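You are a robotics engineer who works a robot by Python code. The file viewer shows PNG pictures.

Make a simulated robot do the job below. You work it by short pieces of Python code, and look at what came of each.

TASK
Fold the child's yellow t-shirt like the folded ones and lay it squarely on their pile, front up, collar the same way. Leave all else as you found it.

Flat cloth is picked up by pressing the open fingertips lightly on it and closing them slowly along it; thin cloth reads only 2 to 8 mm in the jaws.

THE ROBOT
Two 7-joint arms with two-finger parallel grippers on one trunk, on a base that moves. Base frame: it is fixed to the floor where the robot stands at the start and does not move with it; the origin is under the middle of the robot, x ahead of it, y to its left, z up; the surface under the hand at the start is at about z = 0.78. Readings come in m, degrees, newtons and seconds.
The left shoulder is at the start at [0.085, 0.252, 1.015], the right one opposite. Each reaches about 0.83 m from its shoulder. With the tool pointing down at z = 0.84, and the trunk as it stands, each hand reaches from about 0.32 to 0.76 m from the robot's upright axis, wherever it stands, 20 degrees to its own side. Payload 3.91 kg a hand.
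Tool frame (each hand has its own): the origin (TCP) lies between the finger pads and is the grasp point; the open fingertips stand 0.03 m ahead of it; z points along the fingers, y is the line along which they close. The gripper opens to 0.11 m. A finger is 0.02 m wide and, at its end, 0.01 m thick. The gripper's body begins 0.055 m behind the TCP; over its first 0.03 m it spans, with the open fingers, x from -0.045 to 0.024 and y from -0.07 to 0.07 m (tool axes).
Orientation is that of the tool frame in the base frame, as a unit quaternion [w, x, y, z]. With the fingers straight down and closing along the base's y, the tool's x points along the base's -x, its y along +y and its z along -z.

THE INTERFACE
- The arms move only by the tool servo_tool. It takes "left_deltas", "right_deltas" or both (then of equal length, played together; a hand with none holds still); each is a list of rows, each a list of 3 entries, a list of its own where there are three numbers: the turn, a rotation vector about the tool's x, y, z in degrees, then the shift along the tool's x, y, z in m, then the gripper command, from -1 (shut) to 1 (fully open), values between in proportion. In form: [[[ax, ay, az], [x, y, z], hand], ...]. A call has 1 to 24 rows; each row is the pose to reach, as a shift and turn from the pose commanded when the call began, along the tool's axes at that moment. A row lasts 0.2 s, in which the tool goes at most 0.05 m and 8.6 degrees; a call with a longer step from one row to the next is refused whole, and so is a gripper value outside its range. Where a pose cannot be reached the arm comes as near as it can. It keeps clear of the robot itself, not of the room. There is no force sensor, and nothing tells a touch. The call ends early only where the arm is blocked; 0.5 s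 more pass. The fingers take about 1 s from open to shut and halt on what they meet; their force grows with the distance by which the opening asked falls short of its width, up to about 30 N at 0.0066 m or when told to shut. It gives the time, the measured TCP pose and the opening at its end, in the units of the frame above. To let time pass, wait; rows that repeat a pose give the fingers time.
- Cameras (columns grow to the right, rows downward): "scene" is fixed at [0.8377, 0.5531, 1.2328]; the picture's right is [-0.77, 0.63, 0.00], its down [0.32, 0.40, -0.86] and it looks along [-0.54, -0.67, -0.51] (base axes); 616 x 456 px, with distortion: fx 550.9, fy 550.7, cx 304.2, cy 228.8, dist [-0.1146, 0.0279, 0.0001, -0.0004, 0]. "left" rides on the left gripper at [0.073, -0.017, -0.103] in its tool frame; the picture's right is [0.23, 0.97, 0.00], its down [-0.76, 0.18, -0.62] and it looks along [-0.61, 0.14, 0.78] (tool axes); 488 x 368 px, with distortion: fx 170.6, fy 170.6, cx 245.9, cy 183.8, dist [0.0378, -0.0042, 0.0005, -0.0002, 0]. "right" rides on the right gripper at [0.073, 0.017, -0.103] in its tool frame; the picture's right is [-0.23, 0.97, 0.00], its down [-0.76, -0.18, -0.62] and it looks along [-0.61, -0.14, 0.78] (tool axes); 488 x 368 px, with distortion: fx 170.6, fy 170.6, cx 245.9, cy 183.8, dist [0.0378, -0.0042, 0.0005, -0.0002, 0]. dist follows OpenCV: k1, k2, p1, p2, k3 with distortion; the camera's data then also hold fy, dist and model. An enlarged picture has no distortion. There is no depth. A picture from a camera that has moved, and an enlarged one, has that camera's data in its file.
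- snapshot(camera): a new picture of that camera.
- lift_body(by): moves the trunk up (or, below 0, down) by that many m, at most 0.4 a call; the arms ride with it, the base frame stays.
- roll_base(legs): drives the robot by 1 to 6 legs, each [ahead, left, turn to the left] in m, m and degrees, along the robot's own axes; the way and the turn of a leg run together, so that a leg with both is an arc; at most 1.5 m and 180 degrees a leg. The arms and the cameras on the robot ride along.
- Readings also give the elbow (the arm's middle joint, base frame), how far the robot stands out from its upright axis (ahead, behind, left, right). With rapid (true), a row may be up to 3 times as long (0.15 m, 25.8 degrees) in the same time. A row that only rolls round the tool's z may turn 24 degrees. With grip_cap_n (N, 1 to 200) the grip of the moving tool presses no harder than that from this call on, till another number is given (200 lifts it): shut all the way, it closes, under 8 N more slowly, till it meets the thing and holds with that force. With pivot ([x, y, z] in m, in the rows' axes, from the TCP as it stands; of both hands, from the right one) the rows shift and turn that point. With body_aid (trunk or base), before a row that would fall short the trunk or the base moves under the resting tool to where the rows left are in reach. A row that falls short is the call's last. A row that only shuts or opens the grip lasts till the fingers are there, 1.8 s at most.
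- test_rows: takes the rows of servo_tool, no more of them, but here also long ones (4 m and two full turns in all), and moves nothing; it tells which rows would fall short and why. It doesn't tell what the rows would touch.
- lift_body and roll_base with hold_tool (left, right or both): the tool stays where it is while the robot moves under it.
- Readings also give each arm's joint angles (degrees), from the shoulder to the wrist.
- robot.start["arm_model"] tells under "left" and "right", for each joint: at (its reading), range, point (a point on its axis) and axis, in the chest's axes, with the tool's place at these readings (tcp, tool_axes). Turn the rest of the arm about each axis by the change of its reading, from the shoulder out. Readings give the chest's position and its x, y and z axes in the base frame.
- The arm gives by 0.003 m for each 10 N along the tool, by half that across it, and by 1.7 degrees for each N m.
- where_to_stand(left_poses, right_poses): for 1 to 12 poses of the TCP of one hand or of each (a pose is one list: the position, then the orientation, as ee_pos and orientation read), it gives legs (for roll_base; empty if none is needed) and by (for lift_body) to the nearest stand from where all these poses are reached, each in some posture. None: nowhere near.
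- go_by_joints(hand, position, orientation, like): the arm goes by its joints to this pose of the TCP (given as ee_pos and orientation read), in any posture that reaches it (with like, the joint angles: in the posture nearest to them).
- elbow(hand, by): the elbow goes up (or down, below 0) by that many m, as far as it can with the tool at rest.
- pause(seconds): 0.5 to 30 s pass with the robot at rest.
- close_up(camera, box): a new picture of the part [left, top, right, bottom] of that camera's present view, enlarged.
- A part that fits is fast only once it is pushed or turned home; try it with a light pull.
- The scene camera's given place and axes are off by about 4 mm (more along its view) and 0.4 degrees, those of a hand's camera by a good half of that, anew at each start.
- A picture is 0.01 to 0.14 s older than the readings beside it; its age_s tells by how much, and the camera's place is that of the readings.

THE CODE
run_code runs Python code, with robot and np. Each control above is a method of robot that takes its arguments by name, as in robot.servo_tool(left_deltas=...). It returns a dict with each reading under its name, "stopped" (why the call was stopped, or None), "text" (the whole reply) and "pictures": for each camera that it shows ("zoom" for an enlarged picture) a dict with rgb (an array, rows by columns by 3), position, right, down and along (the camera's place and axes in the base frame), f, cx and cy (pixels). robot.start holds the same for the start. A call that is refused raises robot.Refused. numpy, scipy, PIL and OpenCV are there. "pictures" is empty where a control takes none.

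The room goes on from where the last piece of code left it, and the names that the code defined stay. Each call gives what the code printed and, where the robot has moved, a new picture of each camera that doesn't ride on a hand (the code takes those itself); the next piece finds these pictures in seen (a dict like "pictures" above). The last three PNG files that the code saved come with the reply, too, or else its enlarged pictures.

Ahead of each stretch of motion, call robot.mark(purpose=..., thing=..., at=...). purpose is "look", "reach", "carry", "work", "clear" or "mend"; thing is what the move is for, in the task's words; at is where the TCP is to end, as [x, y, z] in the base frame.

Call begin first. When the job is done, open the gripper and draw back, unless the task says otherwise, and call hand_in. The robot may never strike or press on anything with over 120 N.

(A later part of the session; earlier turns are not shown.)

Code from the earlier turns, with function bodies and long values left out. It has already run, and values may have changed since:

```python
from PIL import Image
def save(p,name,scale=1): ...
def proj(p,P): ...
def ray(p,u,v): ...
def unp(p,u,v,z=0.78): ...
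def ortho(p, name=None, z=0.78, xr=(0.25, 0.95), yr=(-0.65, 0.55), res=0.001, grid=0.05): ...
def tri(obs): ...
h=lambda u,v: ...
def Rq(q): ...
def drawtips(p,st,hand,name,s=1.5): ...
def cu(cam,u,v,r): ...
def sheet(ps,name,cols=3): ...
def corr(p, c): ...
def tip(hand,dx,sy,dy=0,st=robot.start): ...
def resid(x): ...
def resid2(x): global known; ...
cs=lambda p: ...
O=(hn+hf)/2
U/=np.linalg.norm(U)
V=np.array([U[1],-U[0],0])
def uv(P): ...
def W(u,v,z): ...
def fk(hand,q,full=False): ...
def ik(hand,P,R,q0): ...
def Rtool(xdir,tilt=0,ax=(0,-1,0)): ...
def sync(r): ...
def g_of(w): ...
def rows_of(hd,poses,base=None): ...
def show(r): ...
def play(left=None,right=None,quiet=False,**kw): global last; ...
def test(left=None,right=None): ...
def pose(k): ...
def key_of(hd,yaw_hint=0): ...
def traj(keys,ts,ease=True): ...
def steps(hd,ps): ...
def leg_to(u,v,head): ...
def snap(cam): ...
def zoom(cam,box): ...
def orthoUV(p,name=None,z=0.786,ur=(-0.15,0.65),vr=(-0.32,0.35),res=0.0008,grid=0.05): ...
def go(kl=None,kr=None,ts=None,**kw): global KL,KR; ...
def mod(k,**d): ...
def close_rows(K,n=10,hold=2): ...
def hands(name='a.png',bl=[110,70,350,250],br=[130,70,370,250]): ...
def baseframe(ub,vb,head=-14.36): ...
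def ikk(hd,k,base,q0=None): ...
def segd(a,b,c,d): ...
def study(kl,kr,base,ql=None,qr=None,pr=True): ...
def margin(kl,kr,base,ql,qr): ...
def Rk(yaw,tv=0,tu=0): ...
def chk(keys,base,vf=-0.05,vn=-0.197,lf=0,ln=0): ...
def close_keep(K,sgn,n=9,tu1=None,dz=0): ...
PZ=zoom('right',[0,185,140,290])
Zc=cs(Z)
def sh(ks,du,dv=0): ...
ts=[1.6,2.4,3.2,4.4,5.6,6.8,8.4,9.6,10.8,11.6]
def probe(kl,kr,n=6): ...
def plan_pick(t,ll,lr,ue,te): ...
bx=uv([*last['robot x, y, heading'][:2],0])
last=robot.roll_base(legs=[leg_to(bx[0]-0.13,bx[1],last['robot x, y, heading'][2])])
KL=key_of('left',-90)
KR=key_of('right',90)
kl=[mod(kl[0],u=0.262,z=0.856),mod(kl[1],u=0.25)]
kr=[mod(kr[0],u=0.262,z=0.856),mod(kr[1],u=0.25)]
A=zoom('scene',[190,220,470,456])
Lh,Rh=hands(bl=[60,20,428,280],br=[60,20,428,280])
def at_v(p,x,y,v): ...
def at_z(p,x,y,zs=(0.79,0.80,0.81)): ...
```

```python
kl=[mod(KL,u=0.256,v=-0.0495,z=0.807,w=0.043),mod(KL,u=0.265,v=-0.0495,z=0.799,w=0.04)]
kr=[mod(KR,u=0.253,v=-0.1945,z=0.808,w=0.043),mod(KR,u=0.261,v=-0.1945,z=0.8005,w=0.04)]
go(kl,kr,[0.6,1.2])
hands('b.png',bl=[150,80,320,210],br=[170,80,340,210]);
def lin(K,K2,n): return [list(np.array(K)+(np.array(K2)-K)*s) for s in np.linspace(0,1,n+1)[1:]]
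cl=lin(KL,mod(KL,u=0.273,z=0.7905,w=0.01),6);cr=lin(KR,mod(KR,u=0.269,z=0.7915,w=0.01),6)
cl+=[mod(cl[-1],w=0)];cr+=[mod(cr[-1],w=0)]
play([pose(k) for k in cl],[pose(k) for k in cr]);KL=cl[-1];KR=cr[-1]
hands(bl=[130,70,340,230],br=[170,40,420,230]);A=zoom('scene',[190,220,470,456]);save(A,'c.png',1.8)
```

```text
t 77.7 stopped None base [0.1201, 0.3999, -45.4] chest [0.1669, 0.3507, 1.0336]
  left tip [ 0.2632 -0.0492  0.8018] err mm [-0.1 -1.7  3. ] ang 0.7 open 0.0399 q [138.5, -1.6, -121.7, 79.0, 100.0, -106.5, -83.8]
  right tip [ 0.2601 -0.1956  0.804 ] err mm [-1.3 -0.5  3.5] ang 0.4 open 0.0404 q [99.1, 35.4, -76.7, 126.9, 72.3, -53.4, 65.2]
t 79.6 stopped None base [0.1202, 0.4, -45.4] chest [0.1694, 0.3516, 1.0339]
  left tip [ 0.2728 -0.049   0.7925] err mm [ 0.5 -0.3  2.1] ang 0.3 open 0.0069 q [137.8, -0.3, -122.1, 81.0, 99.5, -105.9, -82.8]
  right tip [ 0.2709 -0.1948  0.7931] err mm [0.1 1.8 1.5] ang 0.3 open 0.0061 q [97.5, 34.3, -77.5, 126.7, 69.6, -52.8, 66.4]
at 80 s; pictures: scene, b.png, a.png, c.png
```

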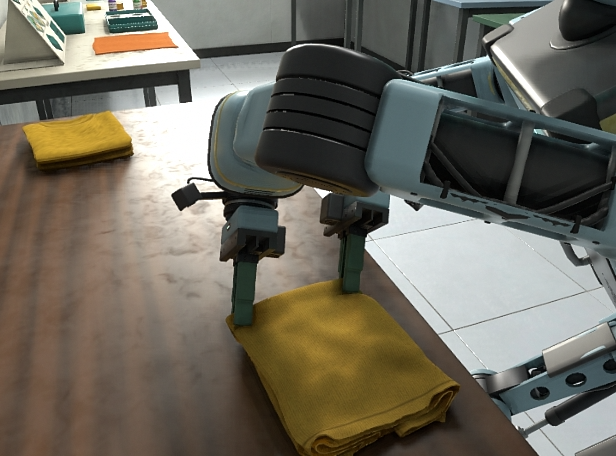

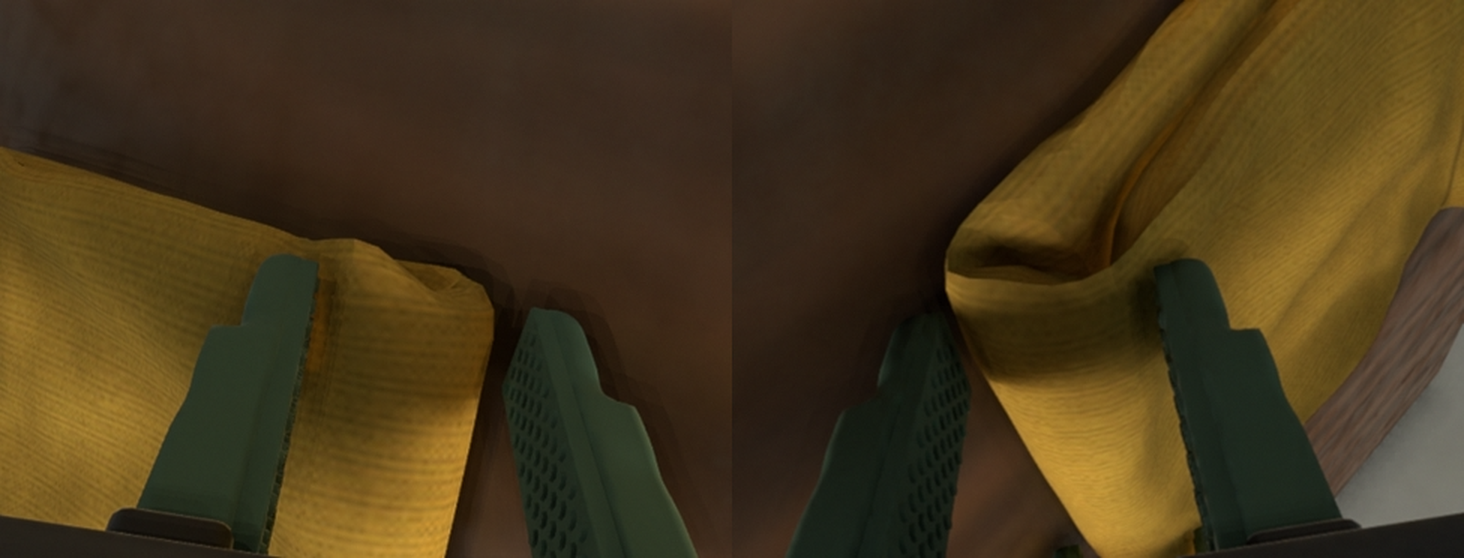

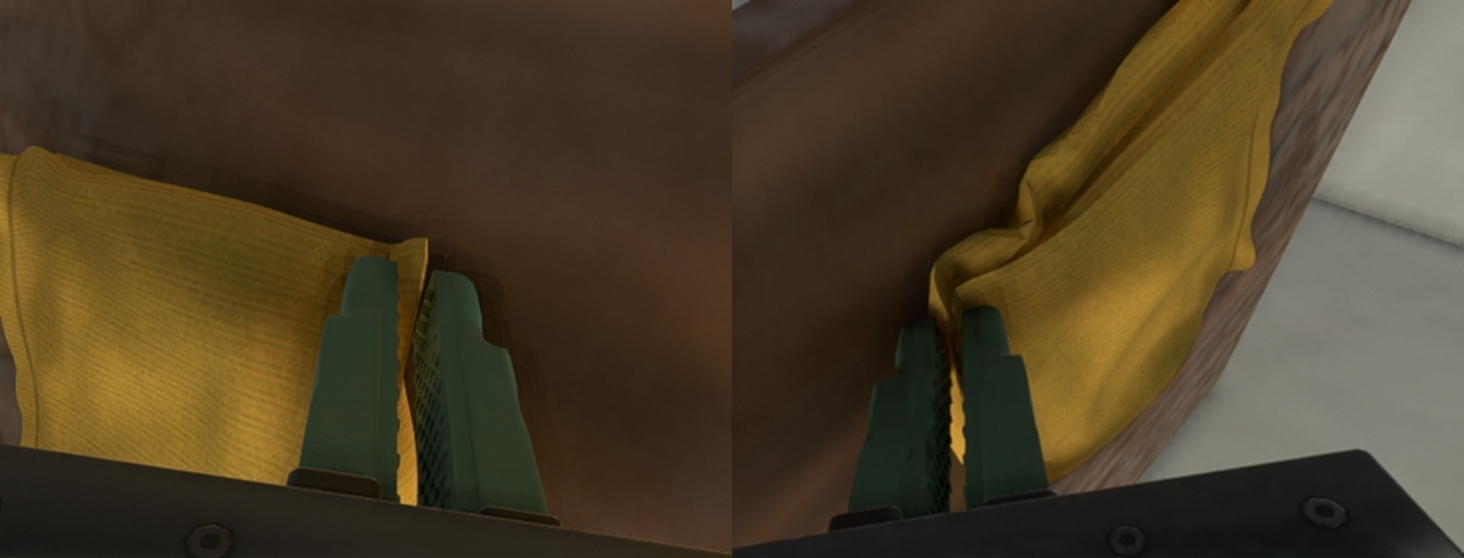

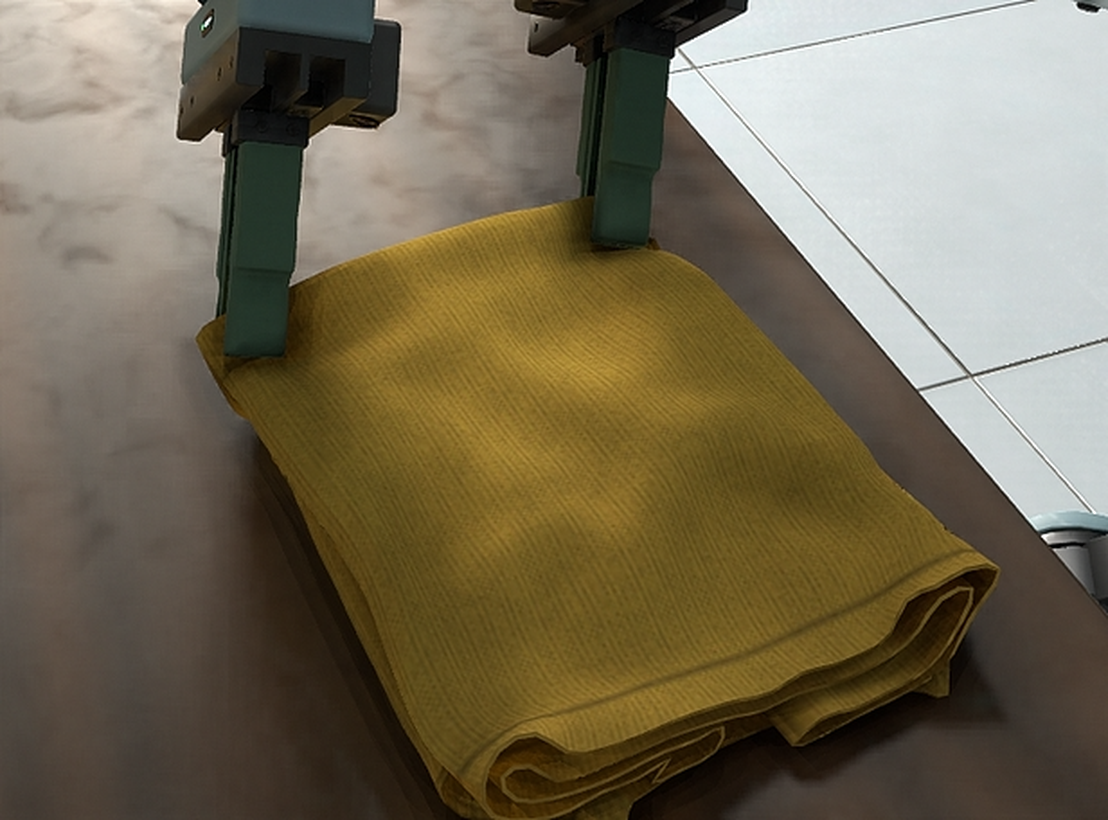

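```python
kl,kr=plan_pick(42,20,24,-0.04,-50);kl=kl[3:];kr=kr[3:]
ts=[1.2,2.4,3.6,5.2,6.4,7.6,8.4]
test(traj([KL]+kl,[0]+ts),traj([KR]+kr,[0]+ts))
robot.mark(purpose='carry',thing="the folded yellow t-shirt",at=pose([-0.33,0.135,0.83,-90,20,-50,0])[0].tolist())
go([mod(kl[0],u=0.268,z=0.83,tu=36),mod(kl[0],u=0.24,z=0.895,tu=22)],[mod(kr[0],u=0.266,z=0.83,tu=36),mod(kr[0],u=0.24,z=0.895,tu=22)],[0.8,1.8])
hands(bl=[0,0,488,300],br=[0,0,488,300]);A=zoom('scene',[170,150,490,456]);save(A,'c.png',1.8)
```

```text
every row is in reach
t 81.8 stopped None base [0.1202, 0.4, -45.4] chest [0.1687, 0.3511, 1.0328]
  left tip [ 0.2402 -0.05    0.8977] err mm [-0.9  0.3  2.8] ang 0.2 open 0.0066 q [150.6, 8.1, -111.8, 88.7, 102.5, -100.0, -80.0]
  right tip [ 0.2407 -0.1935  0.895 ] err mm [0.7 0.6 0.1] ang 0.2 open 0.0059 q [119.6, 27.9, -72.9, 127.7, 80.5, -76.1, 73.2]
at 82 s; pictures: scene, a.png, c.png
```

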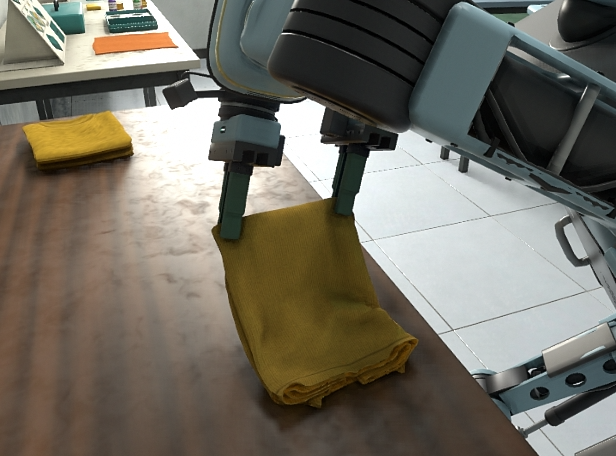

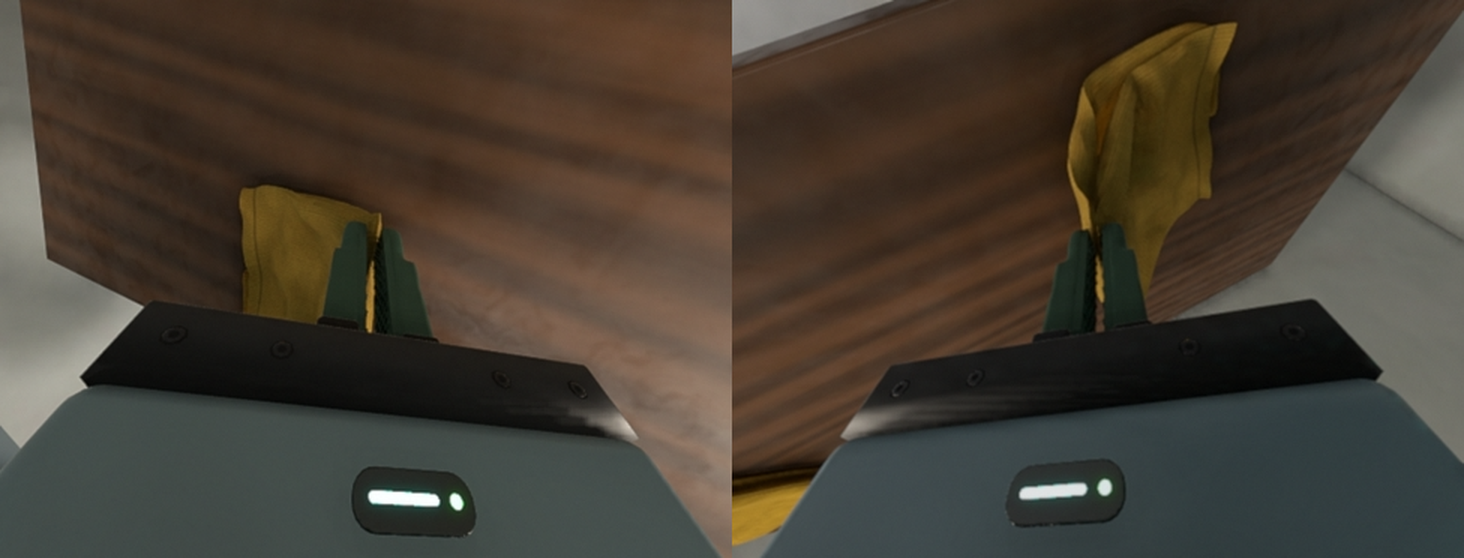

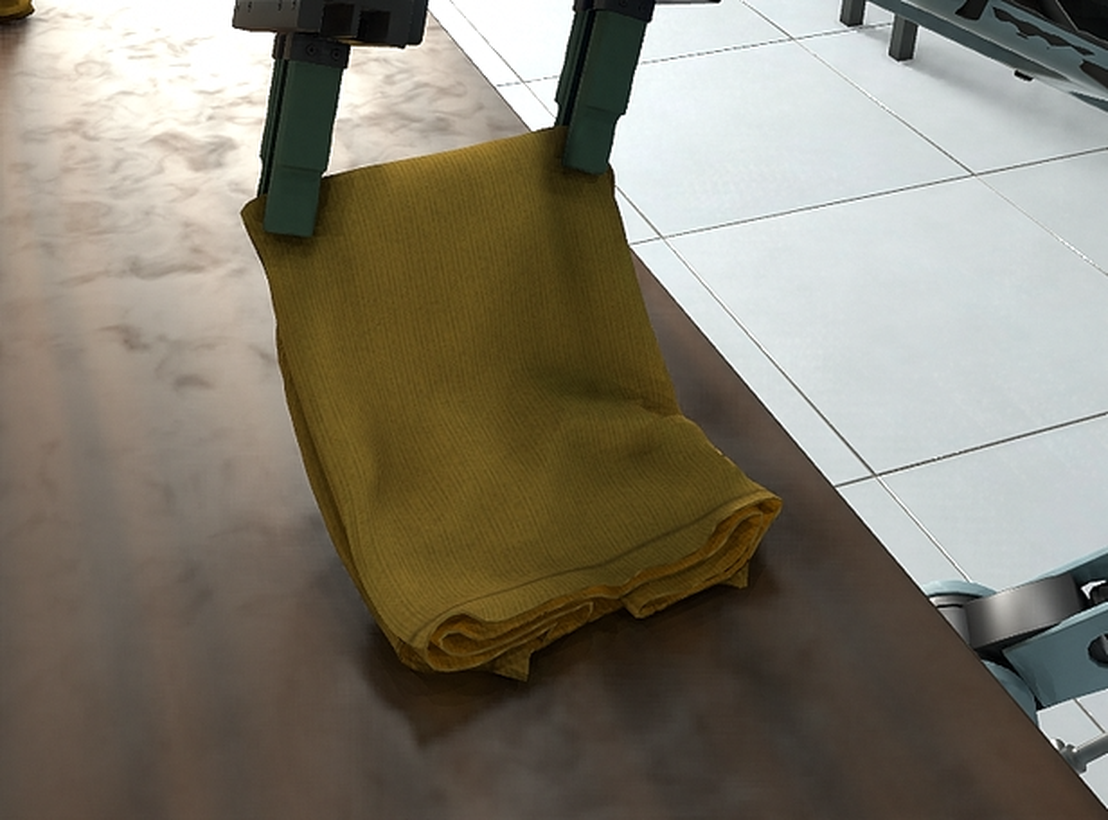

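```python
k1=kl[1:4];k2=kr[1:4];ts=[1.2,2.6,4.6]
test(traj([KL]+k1,[0]+ts),traj([KR]+k2,[0]+ts))
go(k1,k2,ts)
hands(bl=[0,0,488,300],br=[0,0,488,300]);A=zoom('scene',[0,0,330,300]);save(A,'c.png',1.8)
```

```text
every row is in reach
t 87.2 stopped None base [0.1202, 0.4, -45.4] chest [0.1686, 0.351, 1.0332]
  left tip [-0.0384  0.0863  1.0878] err mm [0.8 1.5 2.8] ang 0.4 open 0.0062 q [140.9, -1.4, -84.3, 38.8, 88.8, -49.0, -94.4]
  right tip [-0.0375 -0.0592  1.0848] err mm [ 0.2  2.5 -0.3] ang 0.3 open 0.0056 q [151.4, 18.3, -95.4, 88.8, 56.7, -100.7, 18.0]
at 88 s; pictures: scene, a.png, c.png
```

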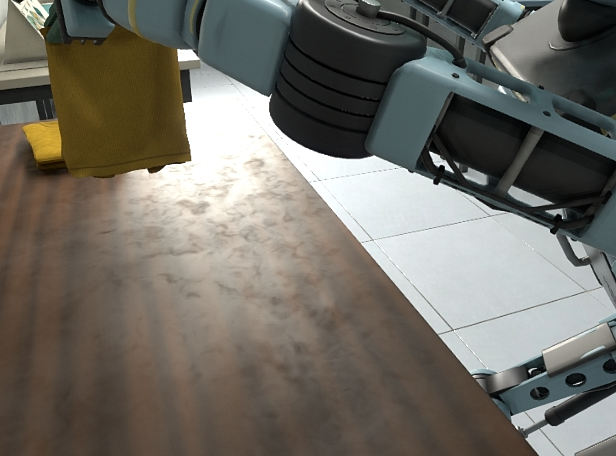

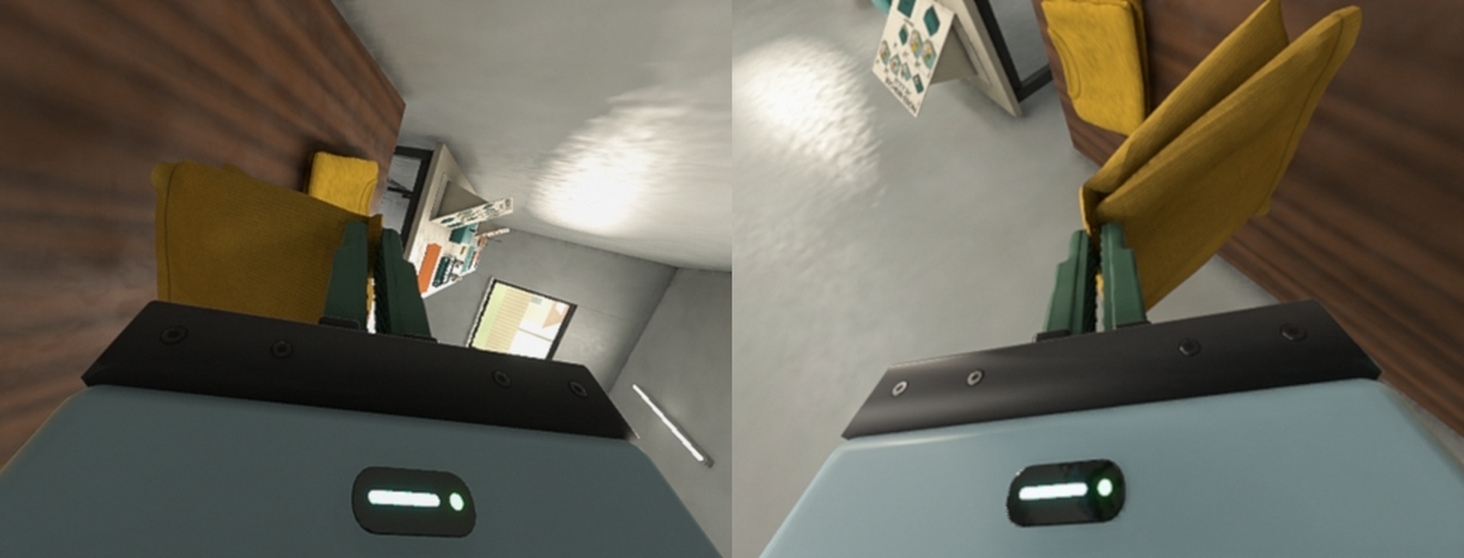

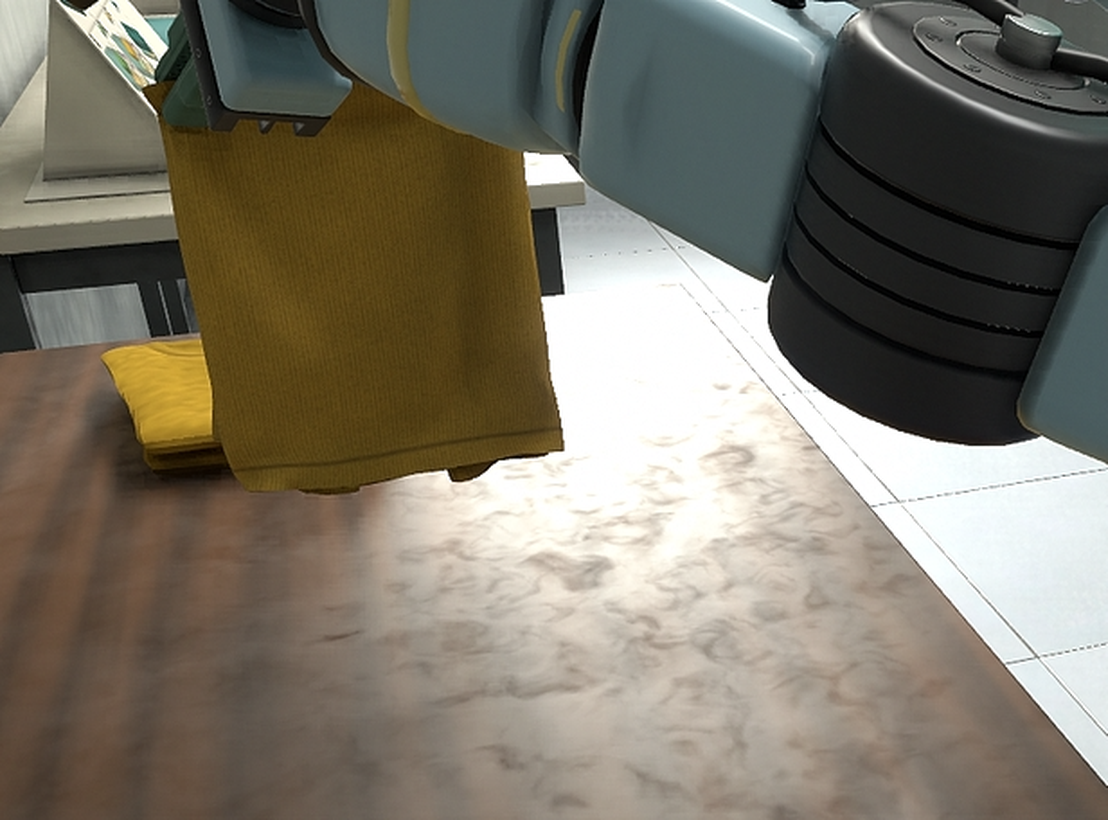

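```python
Rz=zoom('right',[180,0,440,190]);save(Rz,'a.png',2.2)
Lz=zoom('left',[90,80,270,215]);save(Lz,'b.png',2.2)
Sz=zoom('scene',[50,120,210,200]);save(Sz,'c.png',1.8)
```

```text
at 88 s; pictures: a.png, b.png, c.png
```

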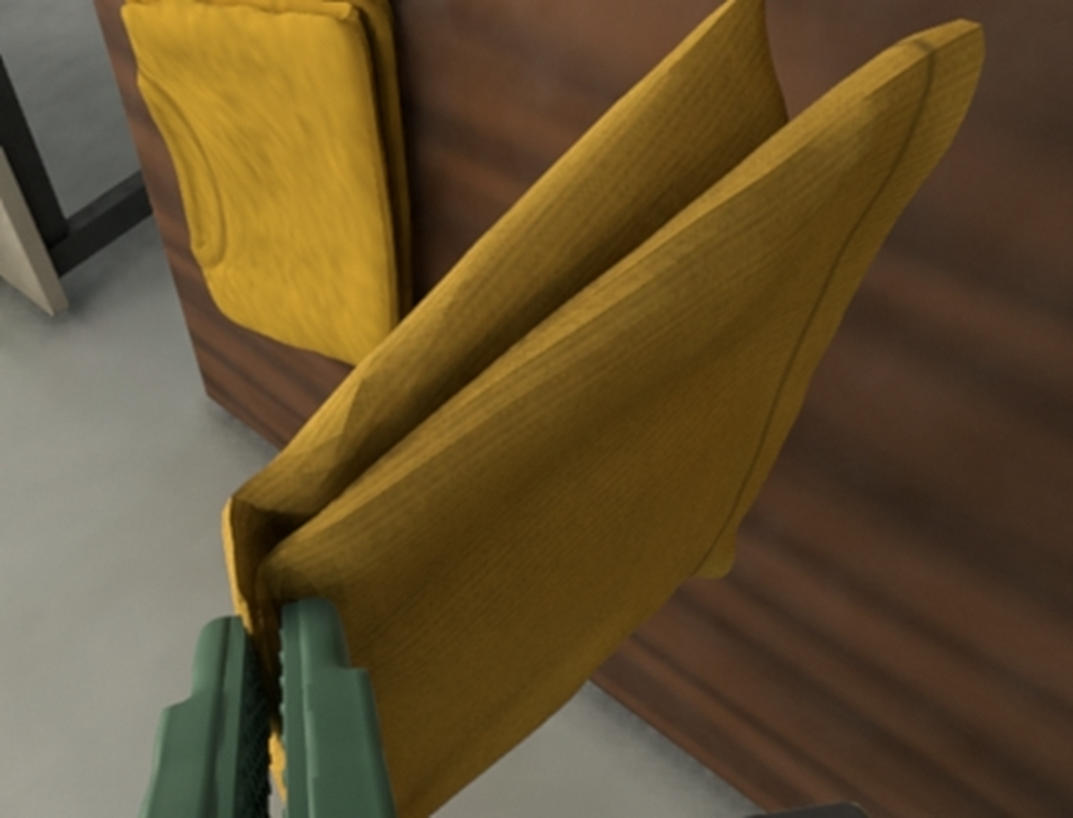

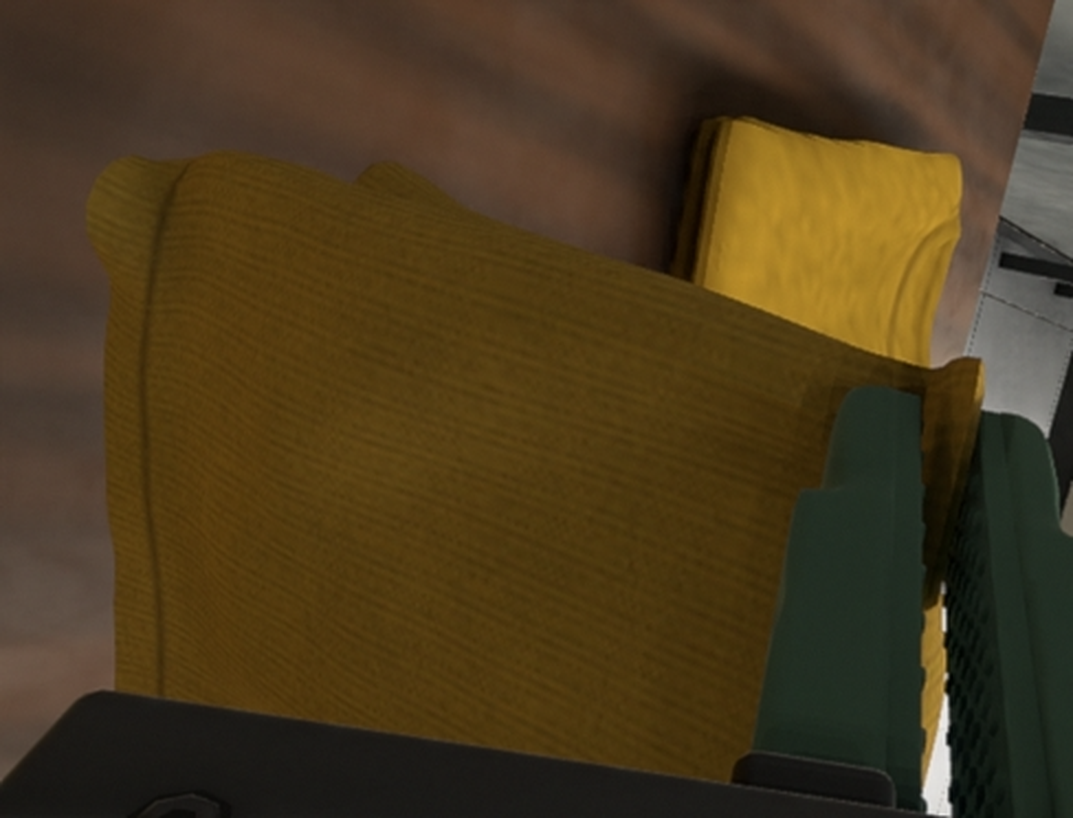

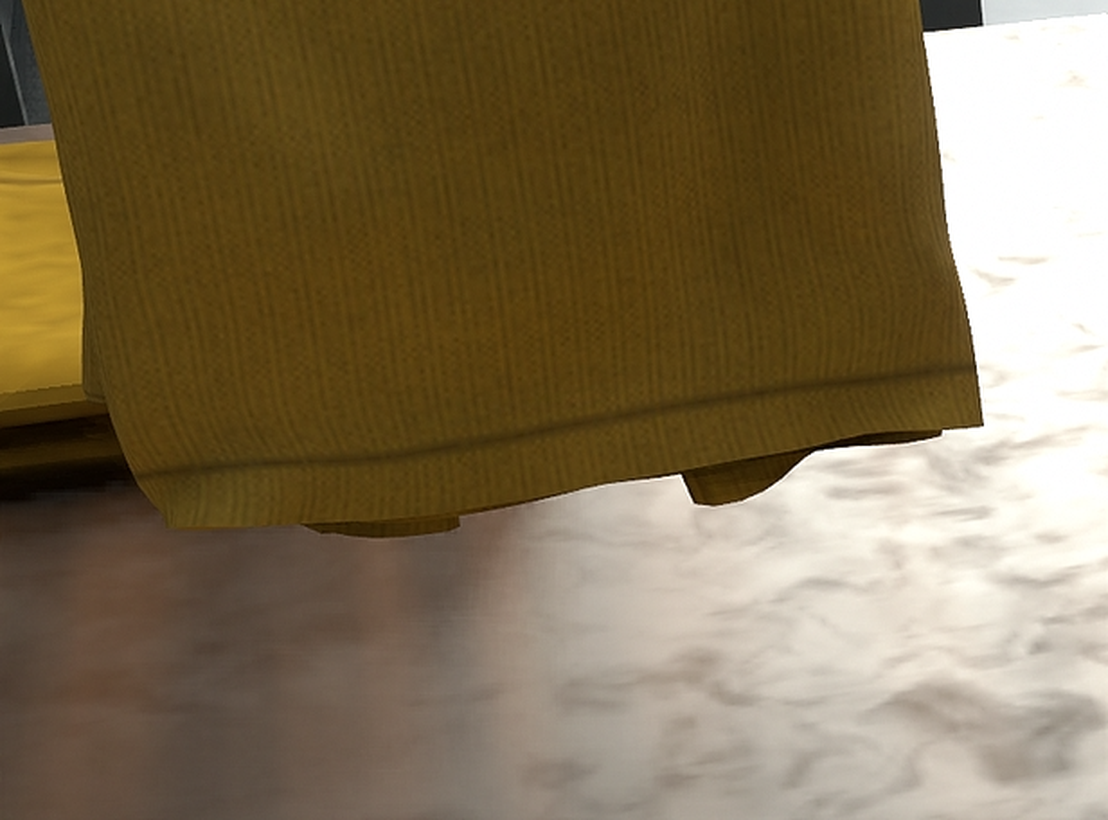

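```python
def T(*o):
    X,e=tri([(p,x/s,y/s) for p,x,y,s in o]);return uv(X),e.max()
print('hem near',T((Sz,982,426,1.8),(Rz,980,25,2.2)))
print('hem far',T((Sz,170,527,1.8),(Lz,110,165,2.2)),T((Sz,170,527,1.8),(Rz,728,572,2.2)))
print('shoulder far',T((Sz,88,395,1.8),(Lz,378,164,2.2)))
for v in(-0.075,-0.085): print('shoulder near at v',at_v(Rz,755/2.2,-10/2.2,v))
print('pile sh near',T((Zc,660,165,1.5),(Rz,123,10,2.2),(PZ,95,408,2.4)))
print('pile sh far',T((Zc,88,264,1.5),(Lz,955,156,2.2),(Rz,228,318,2.2)))
print('pile collar far',T((Zc,215,229,1.5),(Lz,960,215,2.2),(Rz,204,268,2.2)))
print('pile collar near',T((Zc,525,183,1.5),(Rz,138,68,2.2)))
print('pile fold far',T((Zc,186,470,1.5),(Lz,728,119,2.2)))
print('pile fold near',T((Zc,803,352,1.5),(Rz,355,12,2.2)))
a=orthoUV(Rz,z=0.815,ur=(-0.62,-0.25),vr=(-0.08,0.25),res=0.0006);b=orthoUV(Lz,z=0.815,ur=(-0.62,-0.25),vr=(-0.08,0.25),res=0.0006)
Image.fromarray(np.hstack([a,b])).save('a.png')
```

```text
hem near (array([-0.0315, -0.0784,  0.878 ]), np.float64(0.0007))
hem far (array([-0.0205,  0.0975,  0.8922]), np.float64(0.0014)) (array([-0.0275,  0.0964,  0.8852]), np.float64(0.0043))
shoulder far (array([-0.0701,  0.1086,  0.9043]), np.float64(0.0005))
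shoulder near at v (array([-0.0907, -0.075 ,  0.8663]), 118.0)
shoulder near at v (array([-0.0776, -0.085 ,  0.8909]), 118.0)
pile sh near (array([-0.5285, -0.0091,  0.8178]), np.float64(0.0027))
pile sh far (array([-0.4951,  0.1828,  0.817 ]), np.float64(0.0056))
pile collar far (array([-0.5122,  0.1471,  0.8178]), np.float64(0.0082))
pile collar near (array([-0.5639,  0.0348,  0.8022]), np.float64(0.0029))
pile fold far (array([-0.2749,  0.1564,  0.8273]), np.float64(0.0001))
pile fold near (array([-0.3106, -0.0263,  0.8179]), np.float64(0.0039))
at 88 s; pictures: a.png
```

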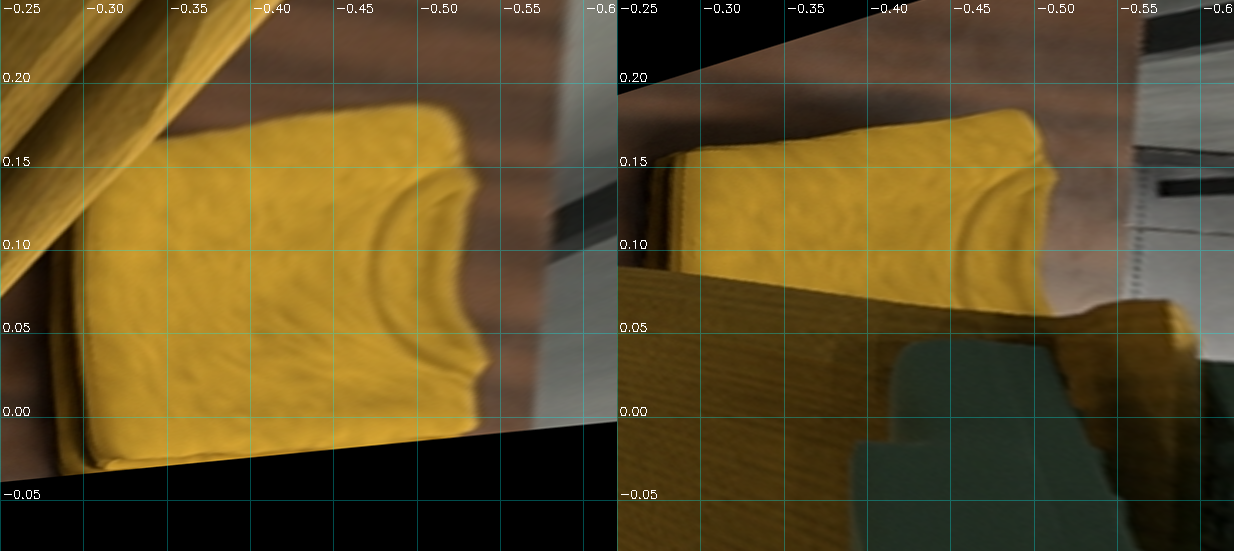

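```python
O0,U0,V0=O.copy(),U.copy(),V.copy()
a=np.radians(4.5)
O=W(-0.31,0.0665,0);U,V=U0*np.cos(a)-V0*np.sin(a),V0*np.cos(a)+U0*np.sin(a)
# frame now: u along the pile (0 at its fold end, collar at -u), v across (0 on its middle)
lg=leg_to(0.224,-0.570,-40.9);print(lg,W(0.224,-0.57,0))
robot.mark(purpose='carry',thing="the folded yellow t-shirt",at=pose([-0.02,0.0725,0.83,-90,20,-50,0])[0].tolist())
last=robot.roll_base(legs=[lg]);sync(last);show(last);print(uv([*last['robot x, y, heading'][:2],0]))
KL=key_of('left',-90);KR=key_of('right',90);KL[6]=KR[6]=0;print(np.round(KL,3),np.round(KR,3))
Lh,Rh=hands(bl=[0,0,488,300],br=[0,0,488,300]);A=zoom('scene',[0,0,240,200]);save(A,'c.png',1.8)
```

```text
[0.3037114108426039, -0.47520503549495036, 4.5] [ 0.01680621 -0.15426231  0.        ]
t 92.6 stopped None base [0.0199, -0.1603, -41.1] chest [0.0675, -0.203, 1.0339]
  left tip [-0.2502  0.0735  1.0872] err mm [0. 0. 0.] ang 0.0 open 0.0062 q [140.9, -1.3, -84.4, 39.1, 88.7, -48.9, -94.3]
  right tip [-0.2505 -0.0727  1.0859] err mm [0. 0. 0.] ang 0.0 open 0.0056 q [151.4, 18.3, -95.4, 88.8, 56.7, -100.7, 18.0]
[ 0.2186 -0.5659  0.    ]
[-2.5000e-01  7.4000e-02  1.0870e+00 -8.9927e+01  1.9616e+01 -5.5098e+01
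  0.0000e+00] [-2.5000e-01 -7.3000e-02  1.0860e+00  8.9990e+01  2.4161e+01 -5.5154e+01
  0.0000e+00]
at 93 s; pictures: scene, a.png, c.png
```

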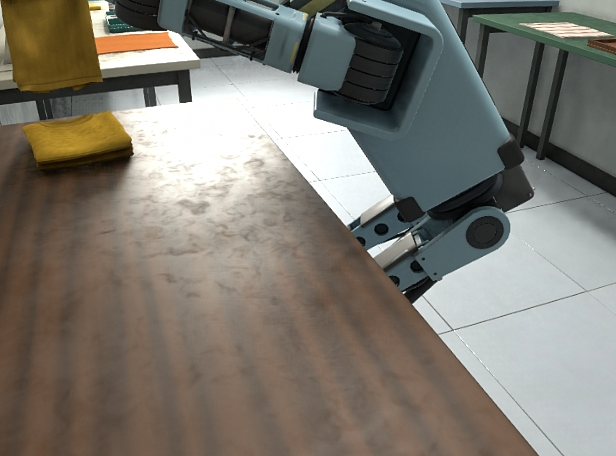

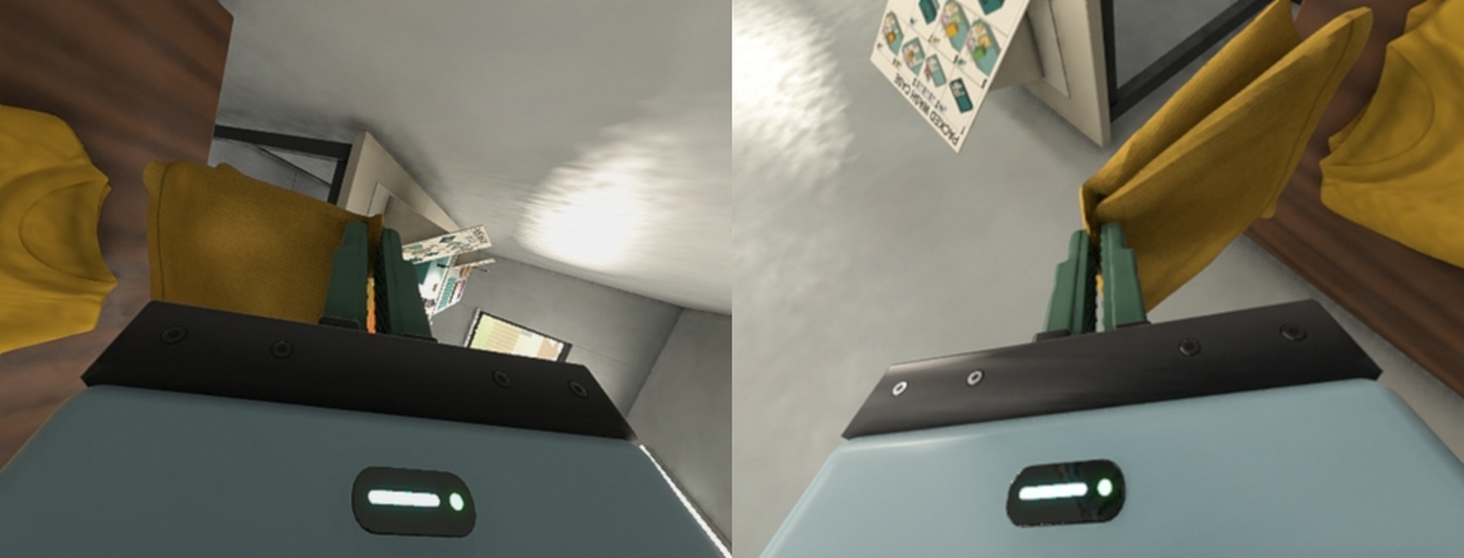

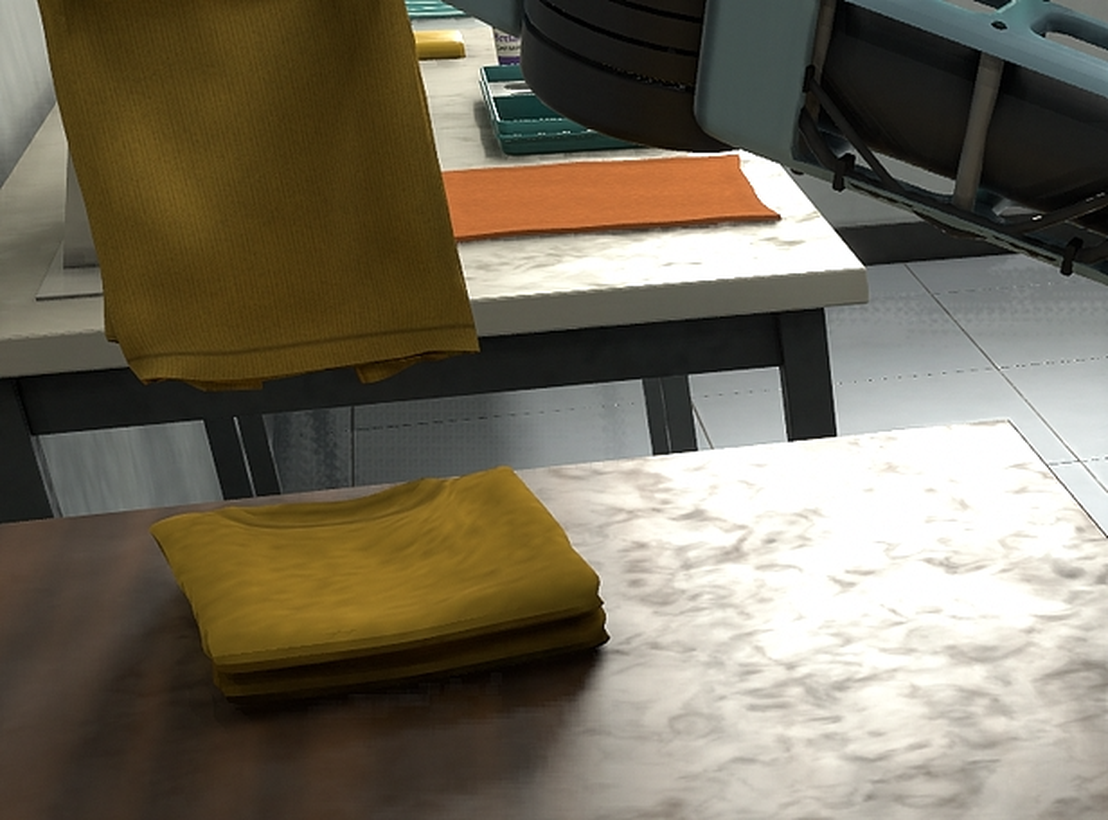

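```python
print('pile collar far',T((Zc,215,229,1.5),(Lh,109,180,1.5)),T((Zc,215,229,1.5),(Rh,1322-732,160,1.5)),T((Lh,109,180,1.5),(Rh,1322-732,160,1.5)))
print('pile collar near',T((Zc,525,183,1.5),(Lh,116,285,1.5)),T((Lh,116,285,1.5),(Rh,1387-732,44,1.5)))
print('hem near',T((A,479,350,1.8),(Rh,1371-732,12,1.5)),'hem far',T((A,145,383,1.8),(Lh,148,165,1.5)))
kw=dict(z=0.814,ur=(-0.32,0.05),vr=(-0.15,0.15),res=0.0007)
Image.fromarray(np.hstack([orthoUV(p,**kw) for p in (Lh,Rh,Zc)])).save('a.png')
lay=[(-0.243,1.045,-55),(-0.228,1.016,-55),(-0.195,1.000,-55),(-0.13,0.945,-54),(-0.065,0.878,-52),(-0.022,0.83,-50)]
kl=[[u,0.0725,z,-90,20,t,0] for u,z,t in lay];kr=[[u,-0.0725,z,90,24,t,0] for u,z,t in lay]
ts=[0.8,1.4,2.0,3.0,4.0,5.0]
ex=lambda k:[mod(k[-1],u=0.03,z=0.845,tu=-35)]
test(traj([KL]+kl+ex(kl),[0]+ts+[6]),traj([KR]+kr+ex(kr),[0]+ts+[6]))
```

```text
pile collar far (array([-0.2275,  0.0568,  0.8131]), np.float64(0.0008)) (array([-0.2338,  0.0566,  0.8101]), np.float64(0.0011)) (array([-0.2315,  0.0557,  0.8085]), np.float64(0.0023))
pile collar near (array([-0.2266, -0.0481,  0.8132]), np.float64(0.001)) (array([-0.2319, -0.0501,  0.8109]), np.float64(0.0042))
hem near (array([-0.2373, -0.0927,  0.8788]), np.float64(0.0006)) hem far (array([-0.2275,  0.0816,  0.8873]), np.float64(0.002))
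every row is in reach
at 93 s; pictures: scene, a.png
```

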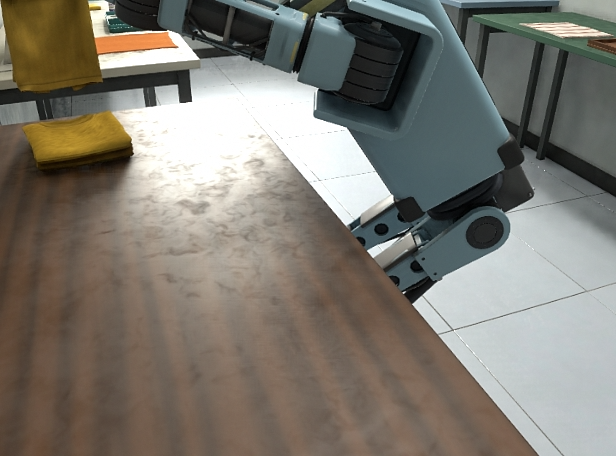

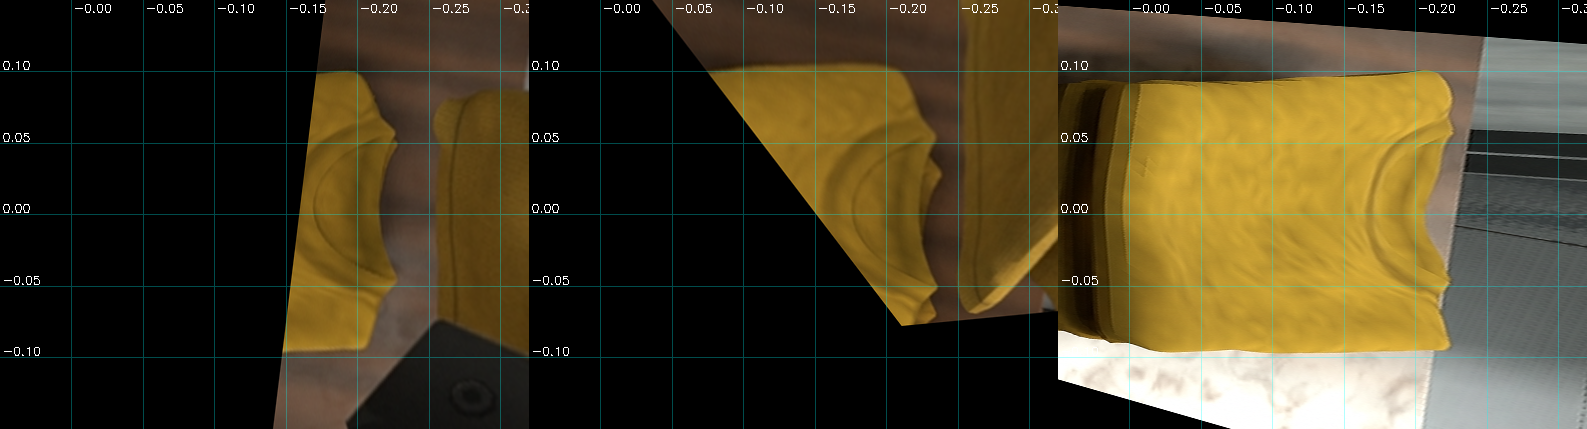

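```python
lay=[(-0.245,1.05,-55),(-0.228,1.02,-55),(-0.19,1.002,-55),(-0.15,0.972,-54.5)]
kl=[[u,0.0765,z,-90,20,t,0] for u,z,t in lay];kr=[[u,-0.0685,z,90,24,t,0] for u,z,t in lay]
go(kl,kr,[0.8,1.4,2.0,2.8])
Lh,Rh=hands(bl=[0,0,488,300],br=[0,0,488,300]);A=zoom('scene',[0,50,170,190]);save(A,'c.png',1.8)
```

```text
t 96.5 stopped None base [0.0198, -0.1605, -41.1] chest [0.0674, -0.2034, 1.0343]
  left tip [-0.1501  0.0763  0.9719] err mm [-0.2 -0.1 -0.2] ang 0.3 open 0.0062 q [134.3, 24.5, -93.0, 80.6, 70.6, -40.8, -70.0]
  right tip [-0.1504 -0.0683  0.9717] err mm [ 0.  -0.4 -0.3] ang 0.3 open 0.0056 q [144.9, 7.0, -101.7, 95.4, 56.7, -104.4, 38.7]
at 97 s; pictures: scene, a.png, c.png
```

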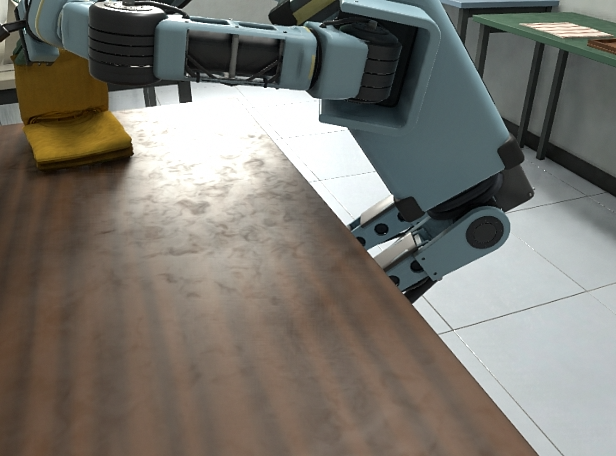

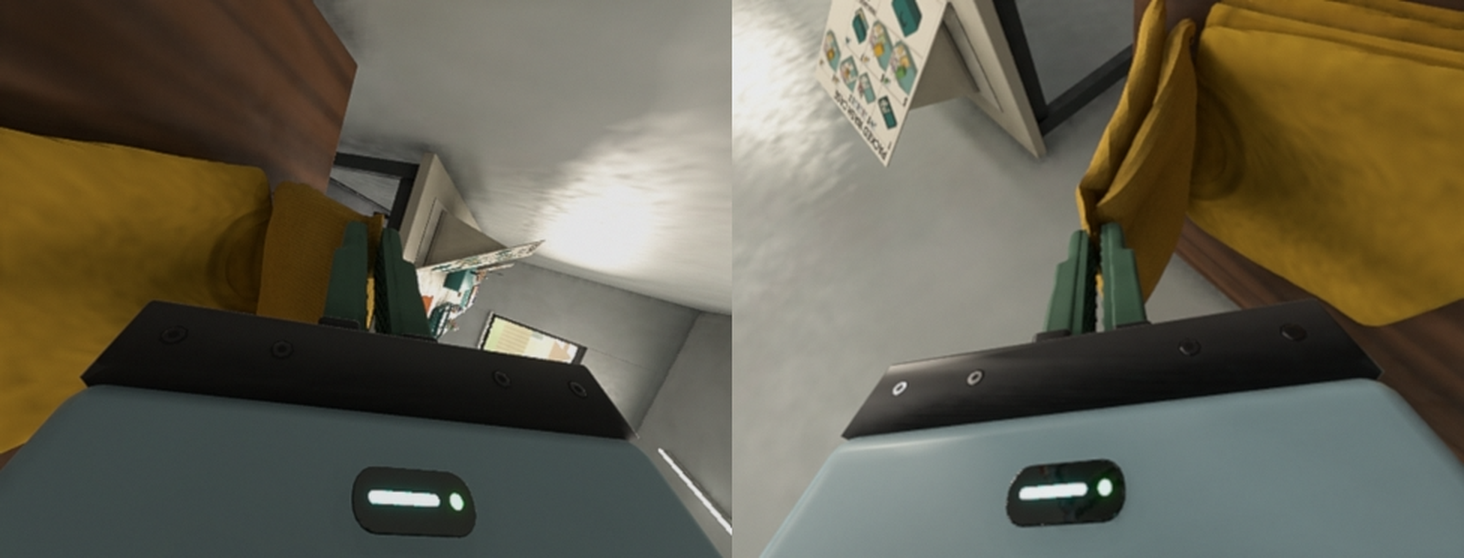

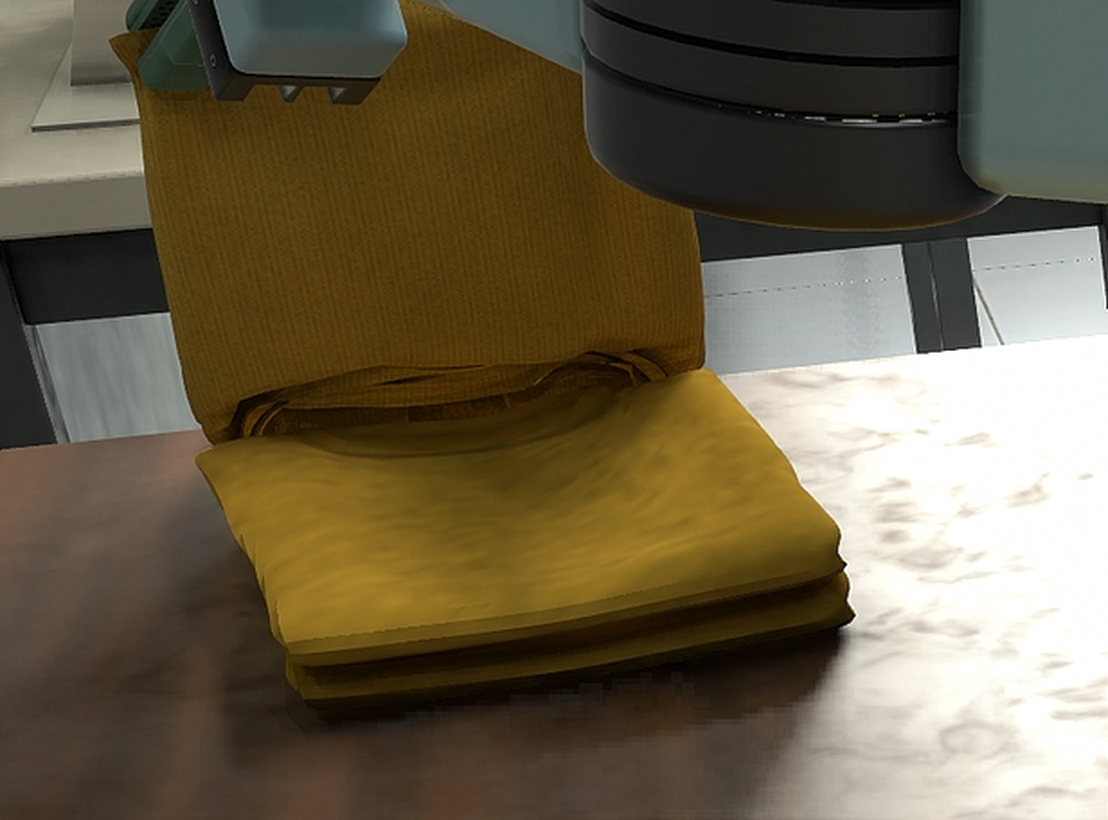

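```python
A=zoom('scene',[18,85,118,140]);save(A,'a.png',2)
B=zoom('right',[215,0,345,130]);save(B,'b.png',2)
C=zoom('left',[130,95,250,215]);save(C,'c.png',1.8)
```

```text
at 97 s; pictures: a.png, b.png, c.png
```

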